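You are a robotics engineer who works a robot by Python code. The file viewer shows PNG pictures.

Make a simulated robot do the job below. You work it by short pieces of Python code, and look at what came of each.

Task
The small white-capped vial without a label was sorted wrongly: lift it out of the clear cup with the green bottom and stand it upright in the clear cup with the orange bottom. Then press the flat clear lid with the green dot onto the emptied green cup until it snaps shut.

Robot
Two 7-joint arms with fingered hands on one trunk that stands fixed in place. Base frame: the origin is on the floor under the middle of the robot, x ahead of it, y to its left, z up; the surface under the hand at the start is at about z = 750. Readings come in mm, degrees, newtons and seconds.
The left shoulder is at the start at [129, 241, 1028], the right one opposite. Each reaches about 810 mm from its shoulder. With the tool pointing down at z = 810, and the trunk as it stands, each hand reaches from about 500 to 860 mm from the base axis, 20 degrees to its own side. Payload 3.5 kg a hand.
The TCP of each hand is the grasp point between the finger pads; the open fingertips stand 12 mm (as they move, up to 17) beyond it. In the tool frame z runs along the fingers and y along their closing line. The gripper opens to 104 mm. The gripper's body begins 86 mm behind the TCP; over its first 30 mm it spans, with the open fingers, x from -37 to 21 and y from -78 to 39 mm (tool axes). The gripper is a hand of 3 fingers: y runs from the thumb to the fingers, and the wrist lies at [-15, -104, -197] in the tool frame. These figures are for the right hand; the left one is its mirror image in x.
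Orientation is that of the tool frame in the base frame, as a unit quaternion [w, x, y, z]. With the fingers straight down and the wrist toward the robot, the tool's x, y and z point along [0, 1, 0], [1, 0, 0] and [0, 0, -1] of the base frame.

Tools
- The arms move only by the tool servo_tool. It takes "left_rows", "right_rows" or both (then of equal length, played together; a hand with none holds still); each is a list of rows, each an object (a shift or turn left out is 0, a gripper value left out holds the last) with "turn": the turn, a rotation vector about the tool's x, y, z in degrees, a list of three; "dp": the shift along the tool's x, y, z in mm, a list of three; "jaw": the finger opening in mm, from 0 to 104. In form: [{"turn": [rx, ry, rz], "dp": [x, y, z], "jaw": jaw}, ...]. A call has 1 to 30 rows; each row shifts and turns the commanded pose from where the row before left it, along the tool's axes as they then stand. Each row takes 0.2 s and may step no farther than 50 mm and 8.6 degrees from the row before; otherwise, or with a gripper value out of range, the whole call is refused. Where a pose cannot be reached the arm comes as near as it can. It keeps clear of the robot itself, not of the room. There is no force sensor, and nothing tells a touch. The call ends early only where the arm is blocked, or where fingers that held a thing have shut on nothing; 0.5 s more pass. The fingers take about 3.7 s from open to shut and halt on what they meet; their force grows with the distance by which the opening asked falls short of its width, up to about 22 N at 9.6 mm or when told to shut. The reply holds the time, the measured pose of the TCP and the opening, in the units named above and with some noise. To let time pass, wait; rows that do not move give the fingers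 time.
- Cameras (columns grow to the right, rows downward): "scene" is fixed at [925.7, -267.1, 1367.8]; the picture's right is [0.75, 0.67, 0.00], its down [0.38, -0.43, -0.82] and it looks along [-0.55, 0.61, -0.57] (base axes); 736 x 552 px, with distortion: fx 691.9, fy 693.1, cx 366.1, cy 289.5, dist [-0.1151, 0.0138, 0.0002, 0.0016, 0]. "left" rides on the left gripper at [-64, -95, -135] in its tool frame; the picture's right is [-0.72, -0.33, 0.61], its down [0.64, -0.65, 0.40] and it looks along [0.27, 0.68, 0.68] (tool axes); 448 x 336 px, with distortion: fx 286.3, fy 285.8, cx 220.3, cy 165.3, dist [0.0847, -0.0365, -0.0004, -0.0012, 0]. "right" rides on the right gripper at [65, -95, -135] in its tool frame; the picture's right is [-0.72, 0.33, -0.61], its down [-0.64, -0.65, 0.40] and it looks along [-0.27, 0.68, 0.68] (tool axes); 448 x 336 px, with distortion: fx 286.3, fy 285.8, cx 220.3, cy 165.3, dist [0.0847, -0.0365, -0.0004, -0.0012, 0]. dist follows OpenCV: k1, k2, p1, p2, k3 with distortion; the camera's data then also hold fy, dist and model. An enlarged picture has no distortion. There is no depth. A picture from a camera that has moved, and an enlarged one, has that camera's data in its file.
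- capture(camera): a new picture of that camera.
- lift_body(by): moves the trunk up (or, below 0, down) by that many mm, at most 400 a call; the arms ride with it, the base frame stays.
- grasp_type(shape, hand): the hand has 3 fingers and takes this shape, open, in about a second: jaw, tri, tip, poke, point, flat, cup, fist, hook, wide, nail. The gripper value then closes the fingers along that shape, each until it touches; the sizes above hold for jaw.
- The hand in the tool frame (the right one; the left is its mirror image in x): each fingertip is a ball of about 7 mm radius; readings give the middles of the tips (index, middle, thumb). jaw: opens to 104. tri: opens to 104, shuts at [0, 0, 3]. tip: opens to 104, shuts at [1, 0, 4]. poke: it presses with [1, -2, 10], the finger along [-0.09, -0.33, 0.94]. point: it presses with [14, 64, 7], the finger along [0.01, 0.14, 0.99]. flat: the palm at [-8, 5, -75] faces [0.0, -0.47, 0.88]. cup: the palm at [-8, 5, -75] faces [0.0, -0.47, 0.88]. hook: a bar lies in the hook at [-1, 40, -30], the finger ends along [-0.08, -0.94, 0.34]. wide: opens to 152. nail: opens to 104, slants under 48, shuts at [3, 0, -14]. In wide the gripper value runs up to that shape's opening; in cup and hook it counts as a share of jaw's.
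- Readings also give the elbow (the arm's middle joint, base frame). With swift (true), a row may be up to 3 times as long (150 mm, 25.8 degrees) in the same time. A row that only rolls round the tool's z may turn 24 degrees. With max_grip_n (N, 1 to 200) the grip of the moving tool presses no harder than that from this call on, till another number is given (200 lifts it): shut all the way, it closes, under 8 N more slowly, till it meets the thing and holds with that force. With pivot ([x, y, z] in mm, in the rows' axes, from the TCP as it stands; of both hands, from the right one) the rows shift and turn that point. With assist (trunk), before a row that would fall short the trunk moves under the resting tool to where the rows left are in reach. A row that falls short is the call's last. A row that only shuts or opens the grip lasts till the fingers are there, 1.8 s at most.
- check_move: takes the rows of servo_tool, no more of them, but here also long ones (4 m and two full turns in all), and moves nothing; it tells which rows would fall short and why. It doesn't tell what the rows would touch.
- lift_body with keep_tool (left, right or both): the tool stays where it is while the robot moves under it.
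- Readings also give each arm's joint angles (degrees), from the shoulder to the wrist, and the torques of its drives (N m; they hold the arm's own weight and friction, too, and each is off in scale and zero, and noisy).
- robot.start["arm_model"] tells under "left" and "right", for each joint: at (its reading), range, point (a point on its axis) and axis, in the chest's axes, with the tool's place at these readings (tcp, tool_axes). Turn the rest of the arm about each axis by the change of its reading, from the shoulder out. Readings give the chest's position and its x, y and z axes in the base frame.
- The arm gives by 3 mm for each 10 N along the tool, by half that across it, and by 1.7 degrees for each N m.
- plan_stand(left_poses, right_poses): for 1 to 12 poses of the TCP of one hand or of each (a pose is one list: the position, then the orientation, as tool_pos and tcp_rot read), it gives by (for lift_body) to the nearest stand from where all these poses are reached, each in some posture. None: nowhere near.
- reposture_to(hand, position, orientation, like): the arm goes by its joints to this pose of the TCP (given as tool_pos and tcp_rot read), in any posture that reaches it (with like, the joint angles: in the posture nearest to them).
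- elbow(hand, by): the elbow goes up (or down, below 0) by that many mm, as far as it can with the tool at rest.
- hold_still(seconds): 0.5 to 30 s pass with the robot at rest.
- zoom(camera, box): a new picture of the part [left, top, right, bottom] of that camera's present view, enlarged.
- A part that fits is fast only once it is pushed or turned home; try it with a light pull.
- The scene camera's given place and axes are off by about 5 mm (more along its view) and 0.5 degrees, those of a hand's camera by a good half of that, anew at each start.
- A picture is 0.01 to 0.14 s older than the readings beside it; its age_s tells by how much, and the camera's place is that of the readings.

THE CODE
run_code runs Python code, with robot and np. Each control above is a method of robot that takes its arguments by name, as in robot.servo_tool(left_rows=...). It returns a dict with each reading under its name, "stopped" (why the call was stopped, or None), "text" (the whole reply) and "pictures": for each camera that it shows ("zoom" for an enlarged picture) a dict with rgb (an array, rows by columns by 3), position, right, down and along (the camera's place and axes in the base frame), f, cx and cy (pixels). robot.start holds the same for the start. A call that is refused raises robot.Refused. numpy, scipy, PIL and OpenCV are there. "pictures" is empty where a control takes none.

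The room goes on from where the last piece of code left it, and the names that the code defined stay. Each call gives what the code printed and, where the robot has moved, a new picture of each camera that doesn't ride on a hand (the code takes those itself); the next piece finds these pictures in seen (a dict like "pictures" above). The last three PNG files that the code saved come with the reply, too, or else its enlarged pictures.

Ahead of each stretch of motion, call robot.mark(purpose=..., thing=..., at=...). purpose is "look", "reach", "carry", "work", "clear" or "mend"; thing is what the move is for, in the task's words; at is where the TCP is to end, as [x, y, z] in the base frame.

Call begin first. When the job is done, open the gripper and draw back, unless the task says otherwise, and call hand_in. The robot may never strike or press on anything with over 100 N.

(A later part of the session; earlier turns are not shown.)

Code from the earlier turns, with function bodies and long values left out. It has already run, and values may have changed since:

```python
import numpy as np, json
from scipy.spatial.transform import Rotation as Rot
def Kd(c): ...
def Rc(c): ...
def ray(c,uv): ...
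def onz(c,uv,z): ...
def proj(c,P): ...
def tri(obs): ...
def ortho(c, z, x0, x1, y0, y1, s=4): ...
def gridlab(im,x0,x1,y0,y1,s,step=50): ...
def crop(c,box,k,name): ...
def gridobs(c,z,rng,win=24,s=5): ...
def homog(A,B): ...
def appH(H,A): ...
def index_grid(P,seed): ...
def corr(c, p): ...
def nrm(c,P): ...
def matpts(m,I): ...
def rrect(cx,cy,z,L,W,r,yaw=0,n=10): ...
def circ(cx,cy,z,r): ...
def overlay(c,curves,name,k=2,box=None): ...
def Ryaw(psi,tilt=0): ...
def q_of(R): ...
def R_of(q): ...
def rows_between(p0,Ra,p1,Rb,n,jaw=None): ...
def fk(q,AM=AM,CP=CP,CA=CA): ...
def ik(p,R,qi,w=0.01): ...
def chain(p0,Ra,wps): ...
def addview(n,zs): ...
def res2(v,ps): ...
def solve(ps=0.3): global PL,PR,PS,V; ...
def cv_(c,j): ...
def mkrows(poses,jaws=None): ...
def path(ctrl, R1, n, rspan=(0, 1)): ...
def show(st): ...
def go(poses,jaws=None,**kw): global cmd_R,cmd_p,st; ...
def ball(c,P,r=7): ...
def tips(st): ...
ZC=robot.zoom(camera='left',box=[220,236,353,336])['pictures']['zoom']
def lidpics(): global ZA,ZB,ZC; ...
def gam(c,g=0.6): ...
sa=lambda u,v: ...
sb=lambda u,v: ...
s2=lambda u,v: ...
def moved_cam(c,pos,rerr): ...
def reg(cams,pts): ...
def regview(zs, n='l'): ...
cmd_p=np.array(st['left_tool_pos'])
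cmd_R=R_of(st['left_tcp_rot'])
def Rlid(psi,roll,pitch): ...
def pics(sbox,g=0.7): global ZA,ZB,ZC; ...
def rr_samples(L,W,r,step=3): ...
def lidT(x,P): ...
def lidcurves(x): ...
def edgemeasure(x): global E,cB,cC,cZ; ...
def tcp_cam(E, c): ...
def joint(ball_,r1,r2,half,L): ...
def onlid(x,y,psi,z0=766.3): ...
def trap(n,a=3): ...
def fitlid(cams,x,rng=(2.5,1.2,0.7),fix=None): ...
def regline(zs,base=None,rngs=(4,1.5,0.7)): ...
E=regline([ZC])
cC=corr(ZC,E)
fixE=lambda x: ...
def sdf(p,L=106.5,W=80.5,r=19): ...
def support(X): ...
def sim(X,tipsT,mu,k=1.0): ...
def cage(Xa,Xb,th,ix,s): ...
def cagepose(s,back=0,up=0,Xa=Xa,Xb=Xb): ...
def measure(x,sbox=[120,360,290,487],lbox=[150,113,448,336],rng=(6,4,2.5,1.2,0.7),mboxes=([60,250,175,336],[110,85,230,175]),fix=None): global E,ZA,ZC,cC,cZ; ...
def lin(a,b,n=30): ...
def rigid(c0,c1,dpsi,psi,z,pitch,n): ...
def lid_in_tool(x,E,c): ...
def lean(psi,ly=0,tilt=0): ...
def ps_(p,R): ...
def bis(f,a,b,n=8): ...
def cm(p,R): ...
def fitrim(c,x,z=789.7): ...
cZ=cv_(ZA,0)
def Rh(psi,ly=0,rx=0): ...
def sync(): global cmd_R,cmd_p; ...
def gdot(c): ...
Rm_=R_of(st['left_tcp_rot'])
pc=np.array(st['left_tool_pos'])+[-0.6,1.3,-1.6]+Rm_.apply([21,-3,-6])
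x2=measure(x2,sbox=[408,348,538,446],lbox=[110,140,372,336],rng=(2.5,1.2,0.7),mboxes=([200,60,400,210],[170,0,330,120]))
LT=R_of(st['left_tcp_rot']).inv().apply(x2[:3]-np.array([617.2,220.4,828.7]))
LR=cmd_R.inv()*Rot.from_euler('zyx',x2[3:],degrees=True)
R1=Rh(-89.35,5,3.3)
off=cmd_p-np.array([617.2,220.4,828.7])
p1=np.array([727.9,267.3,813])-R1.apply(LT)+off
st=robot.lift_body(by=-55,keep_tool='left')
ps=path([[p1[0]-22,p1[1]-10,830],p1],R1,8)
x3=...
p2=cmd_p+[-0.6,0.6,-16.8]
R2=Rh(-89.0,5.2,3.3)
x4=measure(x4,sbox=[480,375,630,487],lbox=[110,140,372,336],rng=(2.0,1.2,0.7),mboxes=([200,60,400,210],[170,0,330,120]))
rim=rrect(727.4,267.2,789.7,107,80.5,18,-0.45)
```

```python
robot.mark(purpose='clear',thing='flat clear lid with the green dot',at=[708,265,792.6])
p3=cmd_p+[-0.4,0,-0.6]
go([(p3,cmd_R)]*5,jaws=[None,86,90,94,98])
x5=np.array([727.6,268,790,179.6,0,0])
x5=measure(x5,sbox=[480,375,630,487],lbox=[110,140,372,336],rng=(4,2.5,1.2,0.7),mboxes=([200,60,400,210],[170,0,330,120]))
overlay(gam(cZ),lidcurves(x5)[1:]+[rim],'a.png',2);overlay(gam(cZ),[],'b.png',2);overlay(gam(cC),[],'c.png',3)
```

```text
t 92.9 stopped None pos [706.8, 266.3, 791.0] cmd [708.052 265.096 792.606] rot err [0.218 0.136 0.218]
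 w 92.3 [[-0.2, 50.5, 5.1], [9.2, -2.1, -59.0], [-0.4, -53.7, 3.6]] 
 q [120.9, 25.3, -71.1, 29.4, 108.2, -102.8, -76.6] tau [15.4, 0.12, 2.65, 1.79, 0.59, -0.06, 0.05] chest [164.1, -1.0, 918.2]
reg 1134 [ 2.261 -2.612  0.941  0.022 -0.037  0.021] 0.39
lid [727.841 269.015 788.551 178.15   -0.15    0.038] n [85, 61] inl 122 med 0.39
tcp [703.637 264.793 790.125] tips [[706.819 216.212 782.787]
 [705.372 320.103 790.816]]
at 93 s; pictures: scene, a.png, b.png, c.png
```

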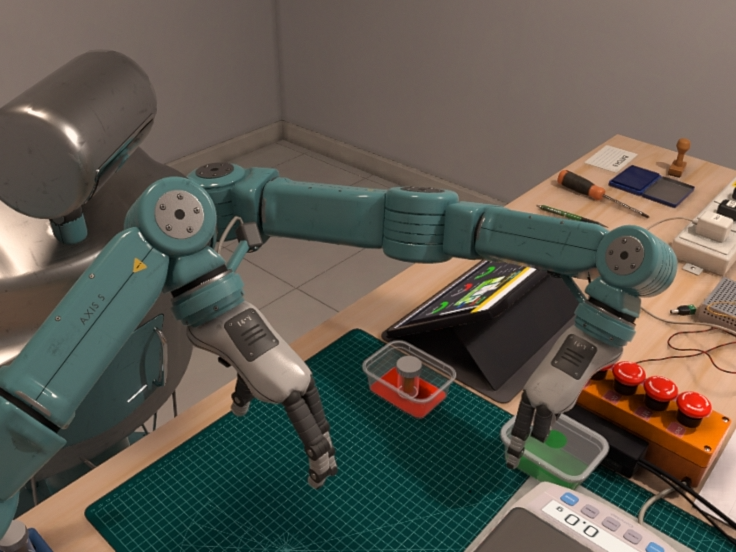

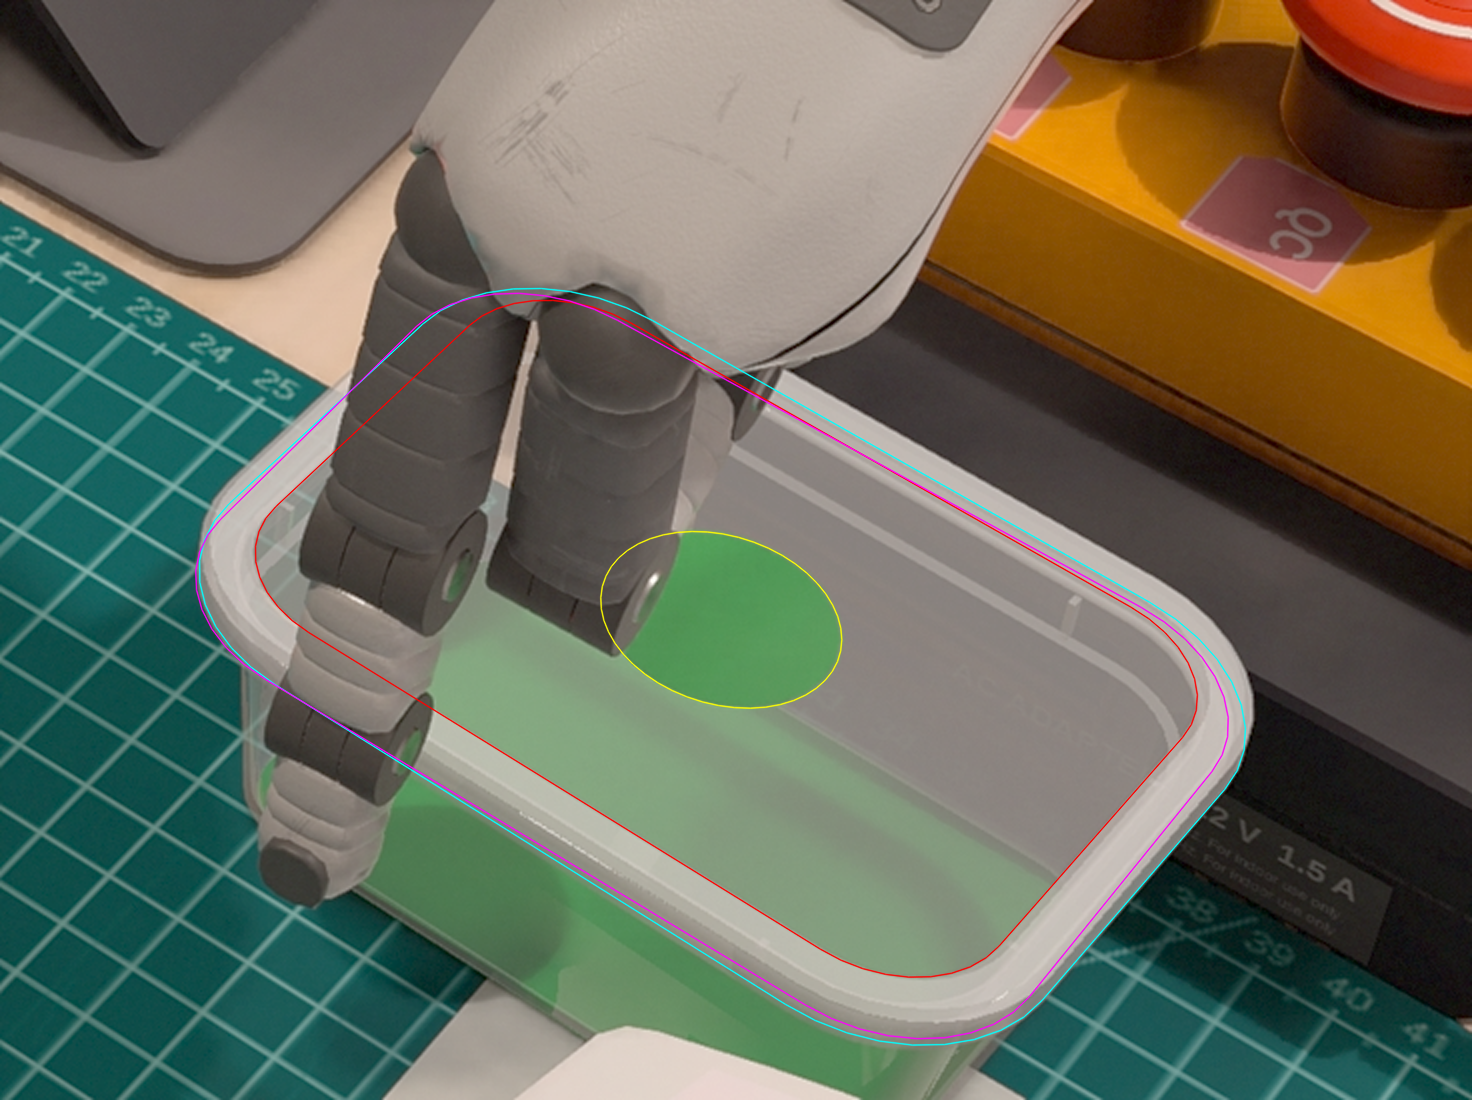

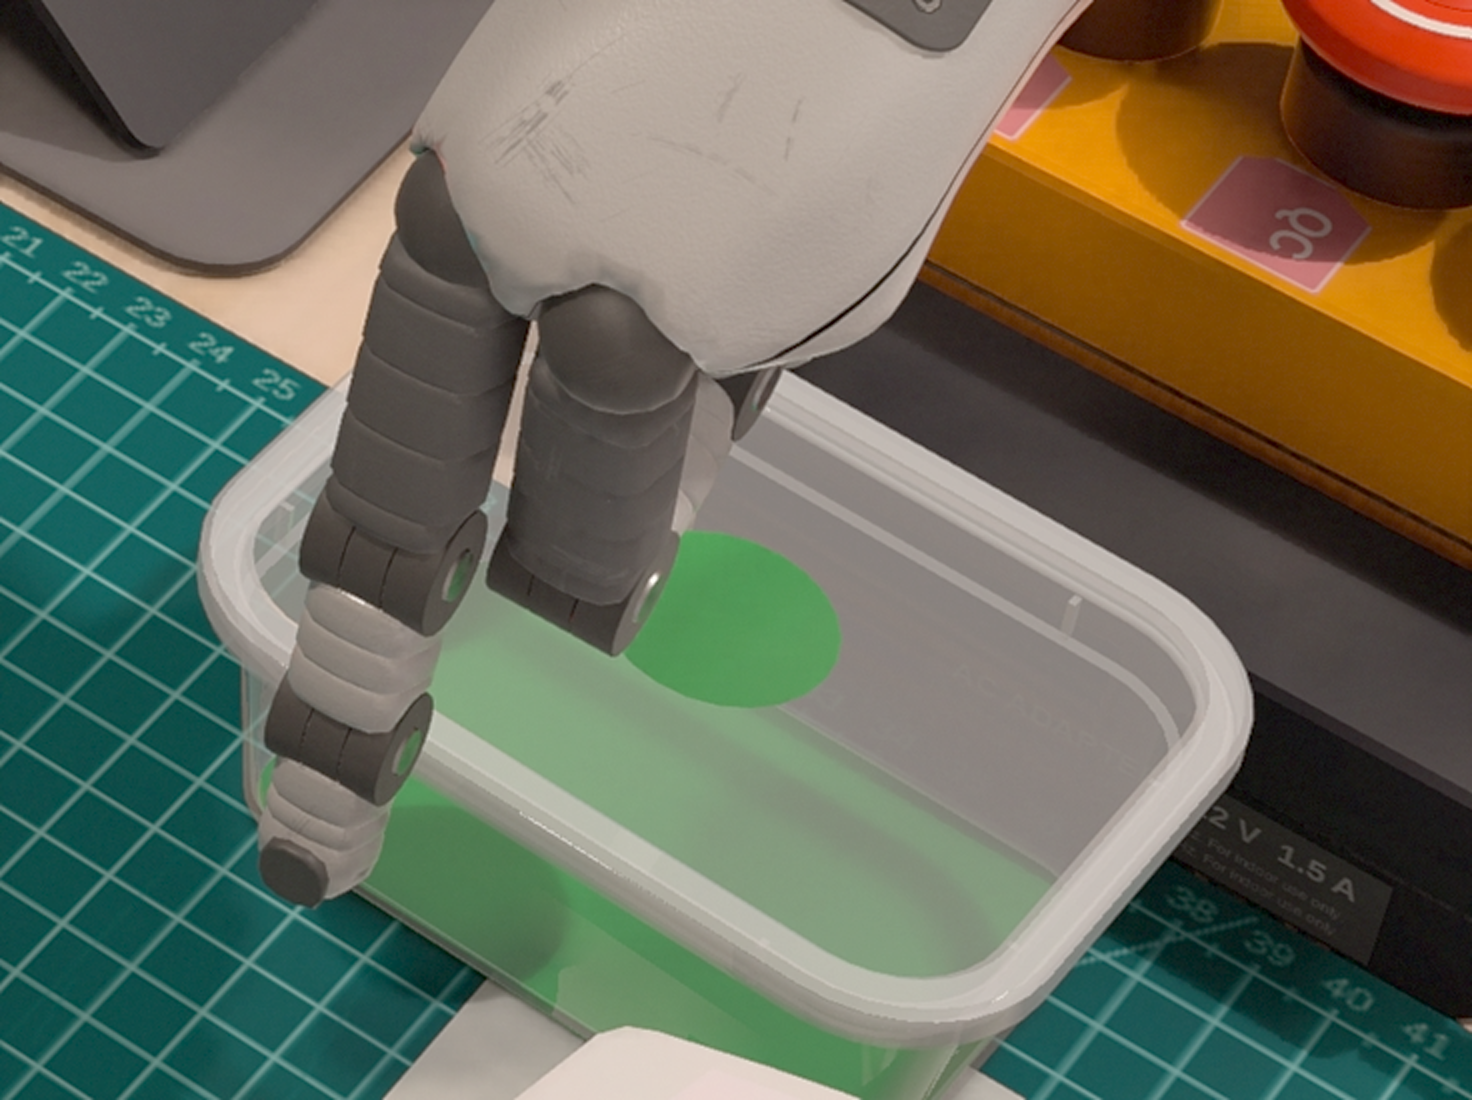

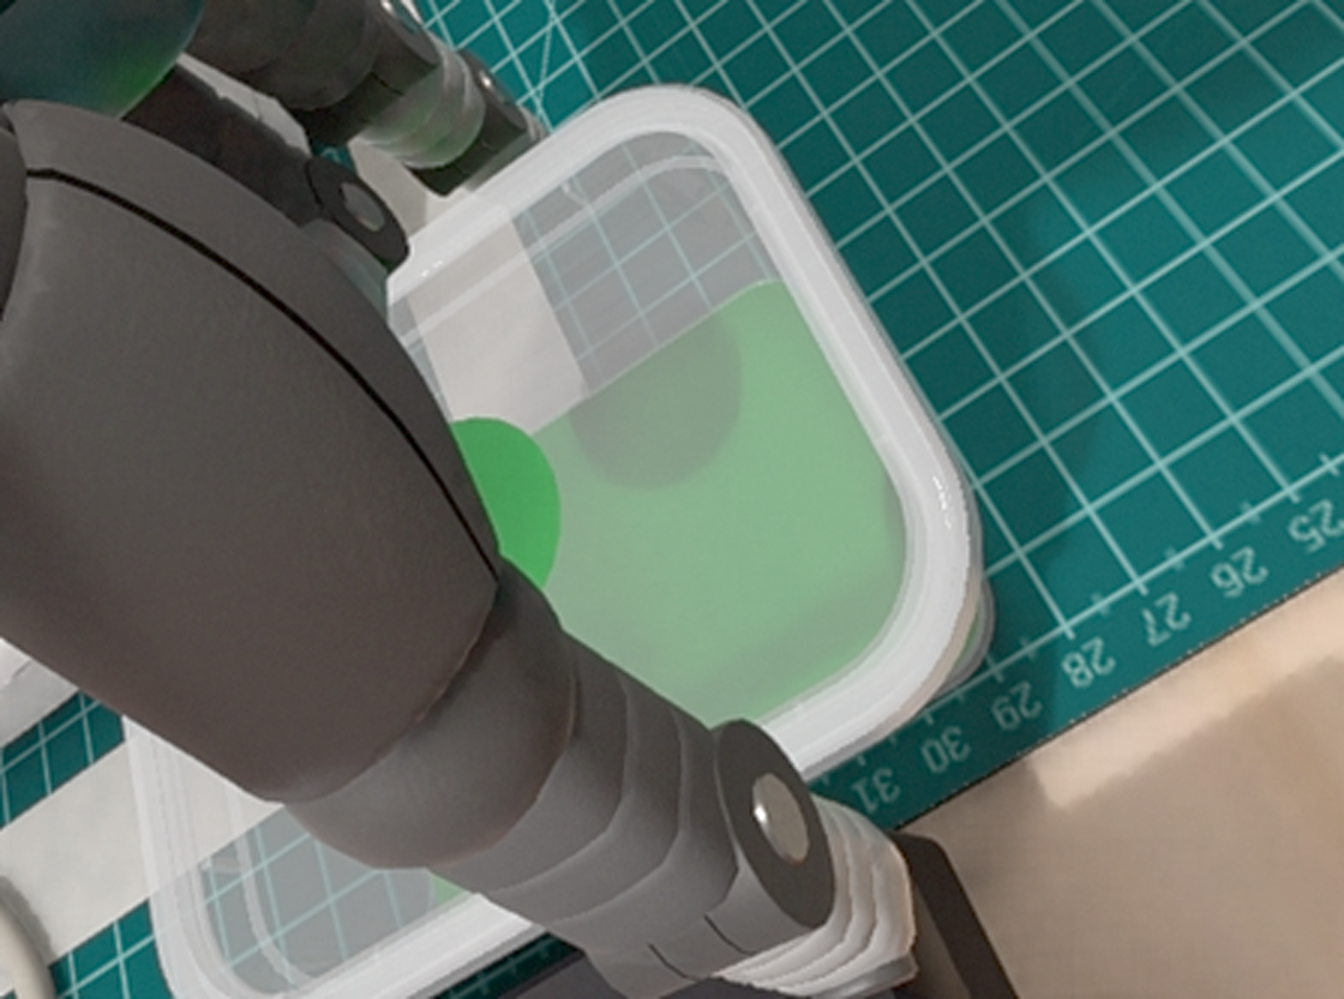

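```python
robot.mark(purpose='reach',thing='flat clear lid with the green dot',at=[726.5,268.8,810])
Rp=Rh(-90.8,-5,0)
go(path([cmd_p+[0,0,24],[714,266,824],[727.5,267.9,825]],Rp,7,rspan=(0.4,1)))
st=robot.grasp_type(shape='jaw',hand='left');show(st)
ZP0=robot.zoom(camera='scene',box=[492,392,616,485])['pictures']['zoom']
ps=path([cmd_p+[0,0,-11]],Rp,10)
go(ps,jaws=list(np.linspace(104,48,11)[1:]))
x6=measure(x5,sbox=[492,392,616,485],lbox=[110,140,372,336],rng=(2.0,1.2,0.7),mboxes=([200,60,400,210],[170,0,330,120]))
print(tips(st))
overlay(gam(cZ),lidcurves(x6)[1:]+[ball(cZ,t) for t in tips(st)],'a.png',2);overlay(gam(cv_(ZP0,0)),[],'b.png',2);overlay(gam(cC),lidcurves(x6)[1:]+[ball(cC,t) for t in tips(st)],'c.png',3)
```

```text
t 94.7 stopped None pos [726.3, 268.2, 824.1] cmd [727.5 267.9 825. ] rot err [ 0.204  0.042 -0.218]
 w 95.8 [[0.0, 54.0, 4.3], [9.3, -4.1, -47.2], [0.5, -57.3, 1.8]] 
 q [122.1, 28.9, -67.0, 34.5, 108.0, -98.5, -79.9] tau [16.22, -0.87, 2.89, 1.77, 0.58, -0.05, 0.05] chest [164.1, -1.0, 918.2]
t 95.6 stopped None pos [726.1, 268.1, 824.2] cmd [727.5 267.9 825. ] rot err [ 0.204  0.042 -0.218]
 w 97.1 [[-5.8, 58.8, 2.9], [11.5, 51.3, 3.9], [0.0, -59.4, 1.4]] 
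 q [122.1, 28.8, -67.0, 34.6, 108.0, -98.5, -79.9] tau [15.74, -0.76, 3.03, 1.99, 0.66, 0.04, 0.06] chest [164.1, -1.0, 918.2]
t 98.8 stopped None pos [727.3, 269.0, 813.9] cmd [727.5 267.9 814. ] rot err [ 0.204  0.042 -0.218]
 w 47.8 [[-5.7, 30.5, 4.2], [10.7, 31.8, 3.3], [-0.8, -31.1, 3.0]] 
 q [120.6, 29.7, -66.7, 36.5, 107.9, -97.4, -79.6] tau [15.87, -0.68, 2.98, 2.06, 0.66, 0.04, 0.05] chest [164.1, -1.0, 918.2]
reg 1169 [ 0.654 -0.818  0.16  -0.034  0.007  0.001] 0.34
lid [727.767 269.114 788.373 178.355   0.096   0.039] n [107, 80] inl 165 med 0.31
tcp [726.314 268.493 813.674] tips [[721.692 238.575 809.08 ]
 [727.072 300.117 810.979]]
[[721.692 238.575 809.08 ]
 [737.936 237.105 811.412]
 [727.072 300.117 810.979]]
at 99 s; pictures: scene, a.png, b.png, c.png
```

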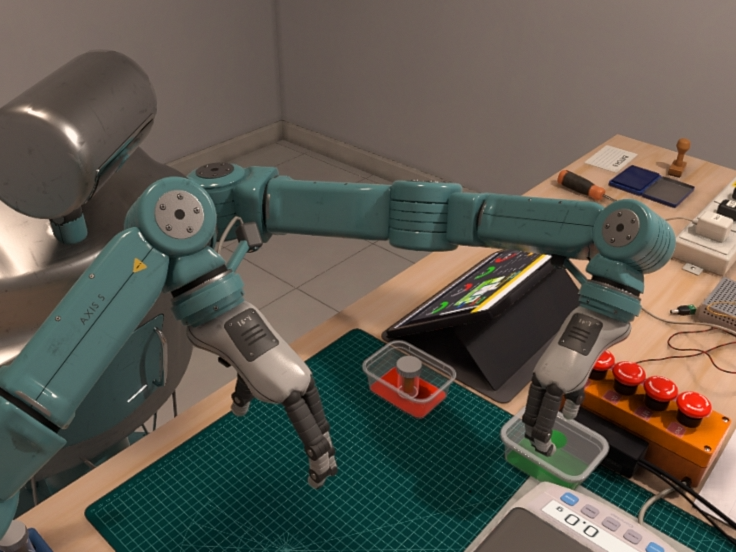

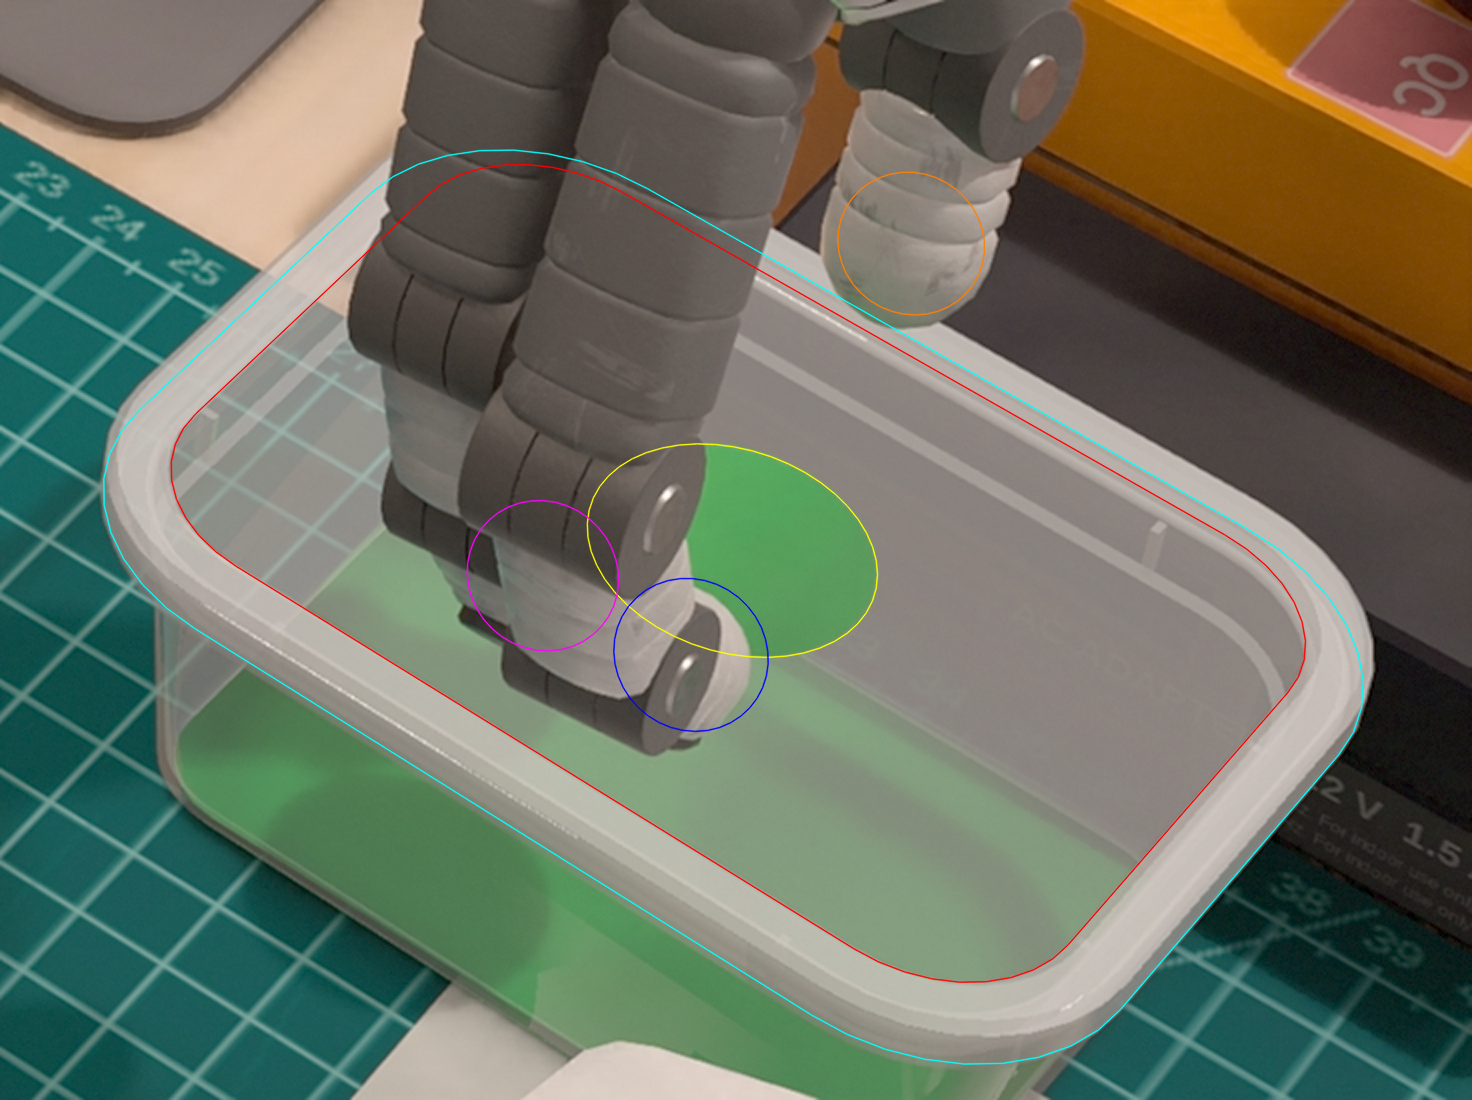

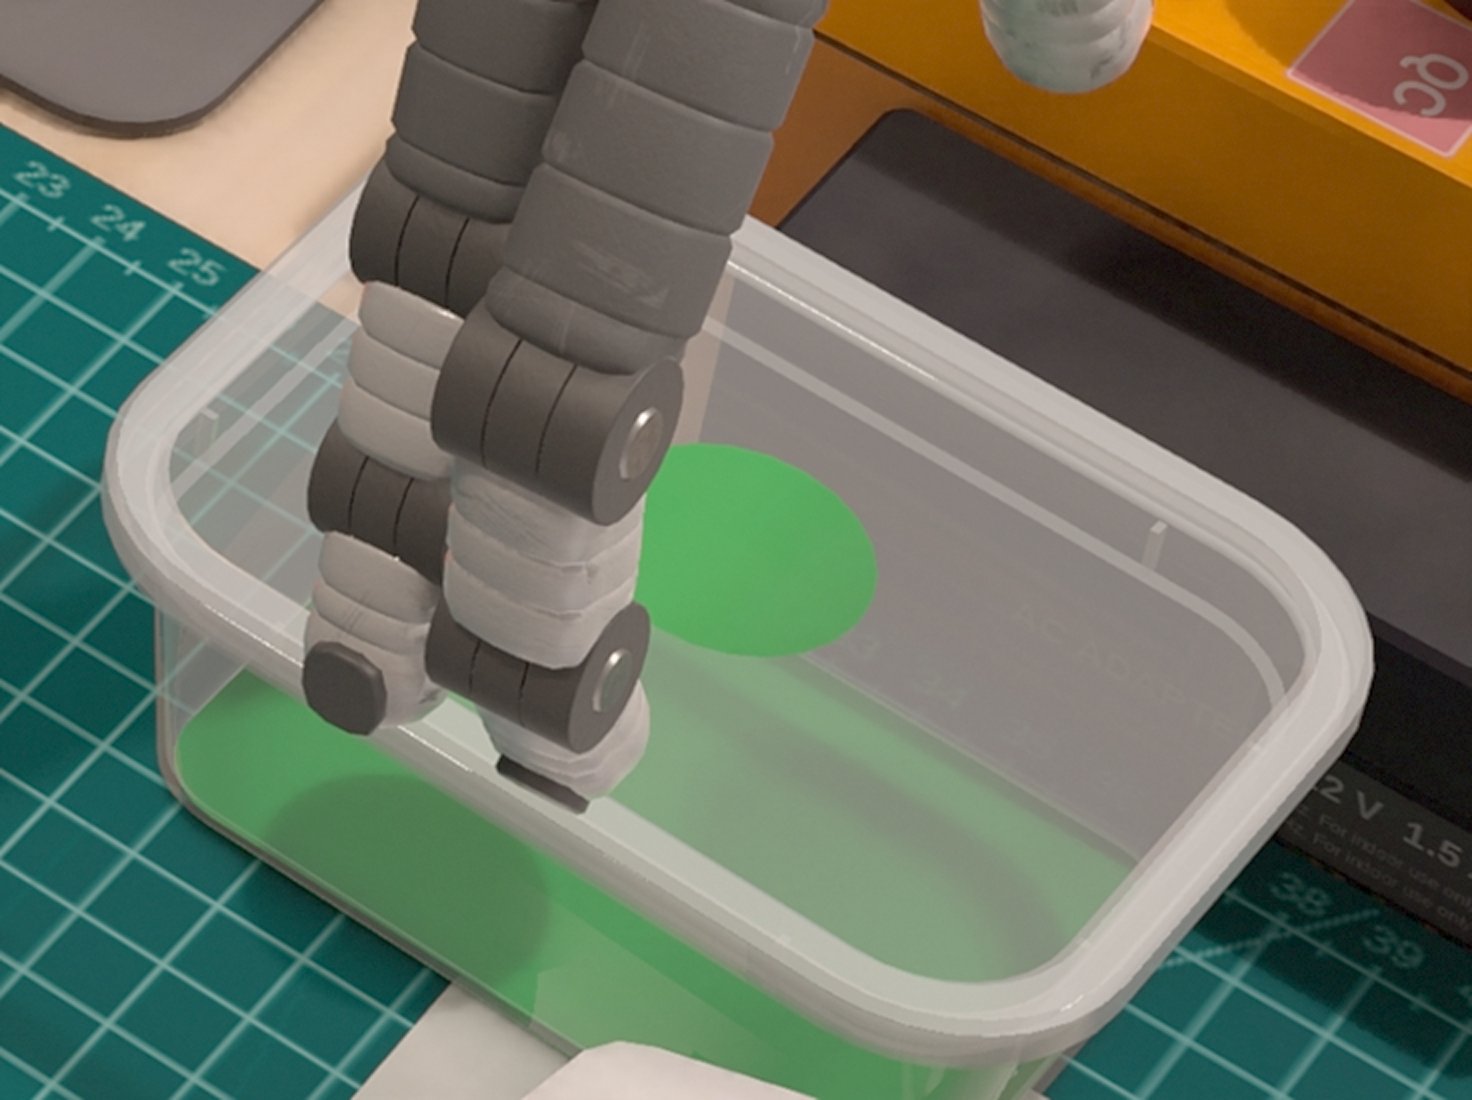

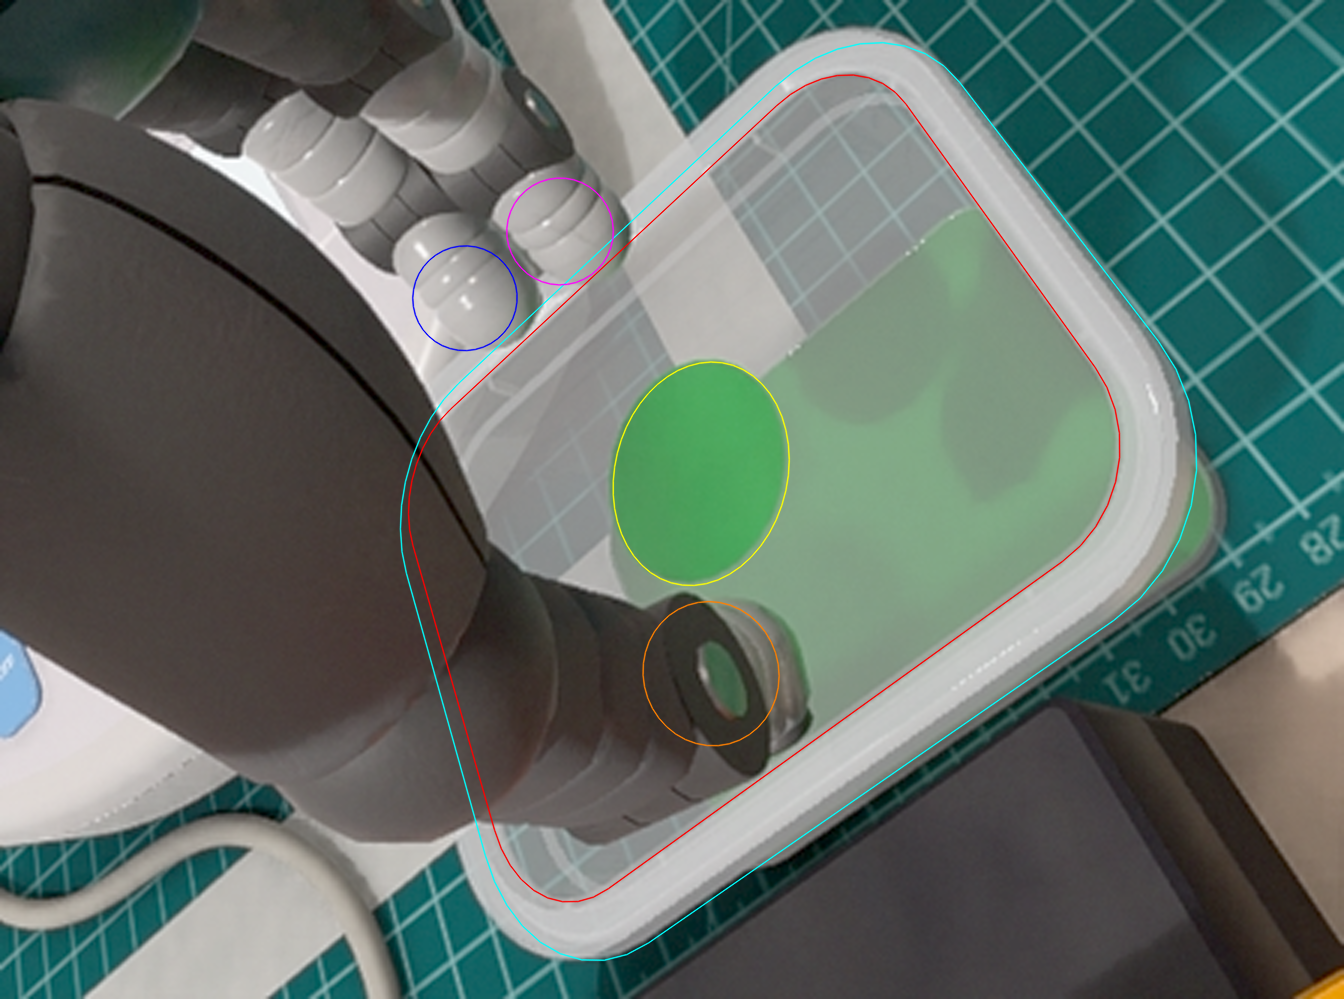

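```python
tau0=np.array([15.7,-0.65,2.95,2.0,0.66,0.04,0.05])
def force(st):
    q=np.array(st['left_joint angles']);p,R,pts,axs=fk(q,CP=np.array(st['chest position']),CA=np.array(st['chest axes']).T)
    pc=p+R.apply([0,0,11]);J=np.cross(axs,pc-pts)/1000
    d=np.array(st['left_joint torques'])-tau0;w=np.array([1,1,1.5,1.5,4,4,4.])
    F=np.linalg.lstsq(-J*w[:,None],d*w,rcond=None)[0];print('fk',p,'F on hand',F,'res',d+J@F);return F
force(st)
robot.mark(purpose='work',thing='flat clear lid with the green dot',at=[726.5,268.8,800])
Rp2=Rh(-90.8,-5,-0.9)
go(path([[727.5,268.2,800]],Rp2,6,rspan=(0,0.5)));force(st)
x7=measure(x6,sbox=[492,392,616,485],lbox=[110,140,372,336],rng=(2.5,1.2,0.7),mboxes=([200,60,400,210],[170,0,330,120]))
overlay(gam(cZ),lidcurves(x6)[1:],'a.png',2);overlay(gam(cC),lidcurves(x6)[1:],'b.png',3)
```

```text
fk [726.92  267.886 812.577] F on hand [ 0.005 -0.041 -0.224] res [ 0.048 -0.052 -0.02   0.053 -0.014 -0.003 -0.001]
t 100.1 stopped None pos [725.6, 269.6, 805.3] cmd [727.5 268.2 800. ] rot err [-0.153  0.155 -0.307]
 w 48.3 [[-5.7, 30.5, 4.2], [10.7, 30.5, 3.6], [-0.5, -30.4, 3.6]] 
 q [119.1, 30.3, -65.8, 37.0, 108.3, -96.6, -80.1] tau [9.15, -0.15, 0.47, 1.25, -0.49, -0.34, 0.03] chest [163.5, -0.8, 921.0]
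fk [726.941 268.326 807.473] F on hand [ 0.389 -0.207 11.076] res [-0.451  0.368  0.35   0.08   0.017  0.015  0.027]
reg 1128 [ 1.104 -1.081 -1.272 -0.101 -0.062  0.005] 0.34
lid [727.613 268.771 787.027 178.159   0.033  -0.485] n [99, 88] inl 169 med 0.35
tcp [723.414 269.975 805.695] tips [[720.032 239.07  801.142]
 [725.693 299.932 801.135]]
at 100 s; pictures: scene, a.png, b.png
```

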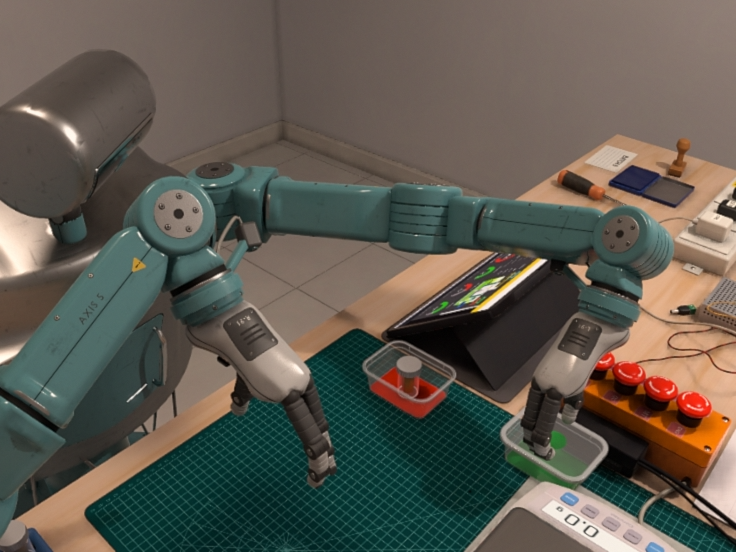

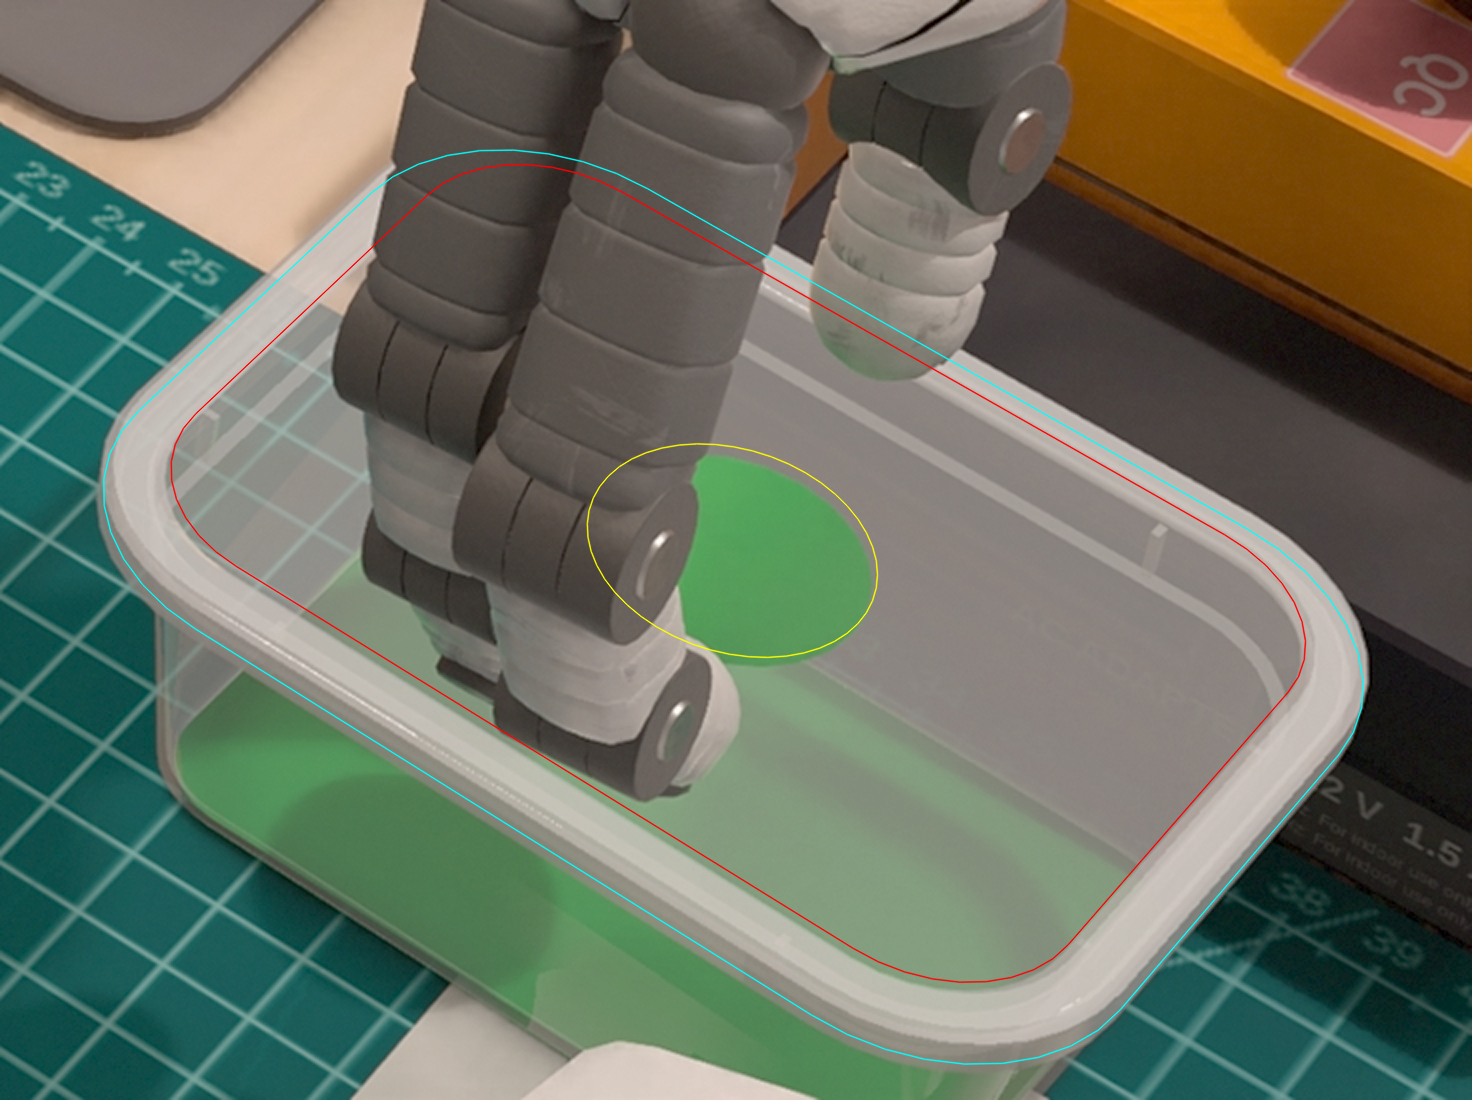

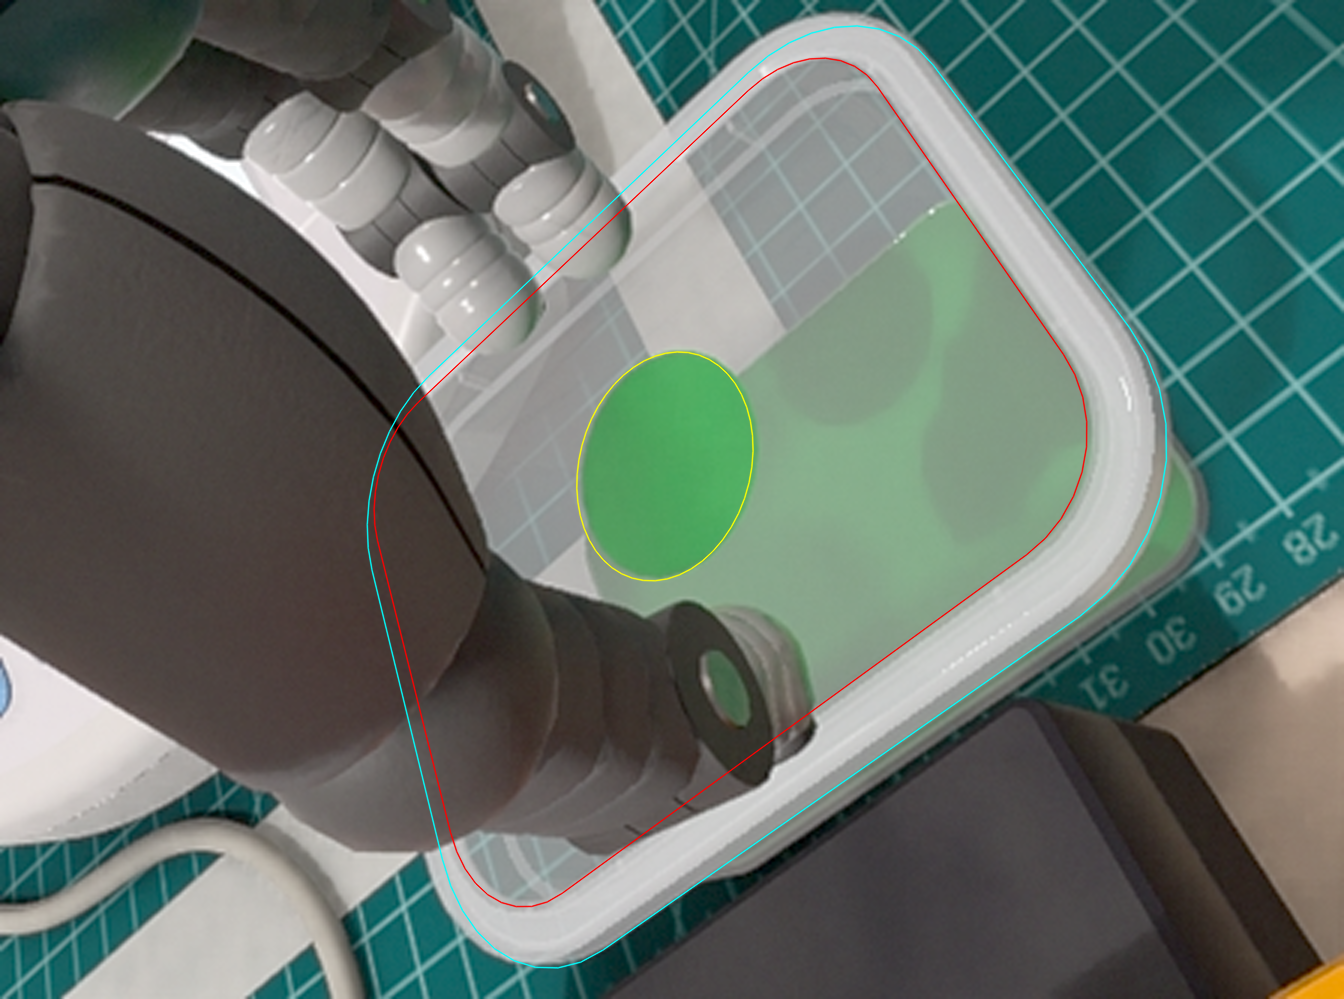

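```python
go(path([cmd_p+[0,0,-10.5]],cmd_R,4));force(st)
x8=measure(x7,sbox=[492,392,616,485],lbox=[110,140,372,336],rng=(2.5,1.2,0.7),mboxes=([200,60,400,210],[170,0,330,120]))
overlay(gam(cZ),lidcurves(x7)[1:],'a.png',2);overlay(gam(cC),lidcurves(x7)[1:],'b.png',3)
```

```text
t 101.4 stopped None pos [725.8, 266.9, 806.8] cmd [727.5 268.2 789.5] rot err [-0.031  0.499 -0.414]
 w 48.3 [[-5.7, 30.0, 4.2], [10.7, 30.5, 3.6], [1.6, -31.8, 2.8]] 
 q [120.2, 31.5, -69.7, 39.0, 111.6, -94.8, -79.6] tau [-0.23, -0.92, -4.42, 0.06, -2.22, -0.91, -0.07] chest [162.4, 0.4, 918.8]
fk [725.336 268.375 807.208] F on hand [ 0.397  0.198 28.827] res [-0.139 -0.202  0.185 -0.383  0.013 -0.014  0.008]
reg 1116 [ 0.438 -1.985 -0.167 -0.06  -0.068 -0.031] 0.35
lid [727.359 268.473 787.15  177.716   0.072  -0.276] n [103, 79] inl 157 med 0.4
tcp [723.872 265.803 807.216] tips [[720.326 236.866 802.544]
 [727.876 298.641 803.668]]
at 101 s; pictures: scene, a.png, b.png
```

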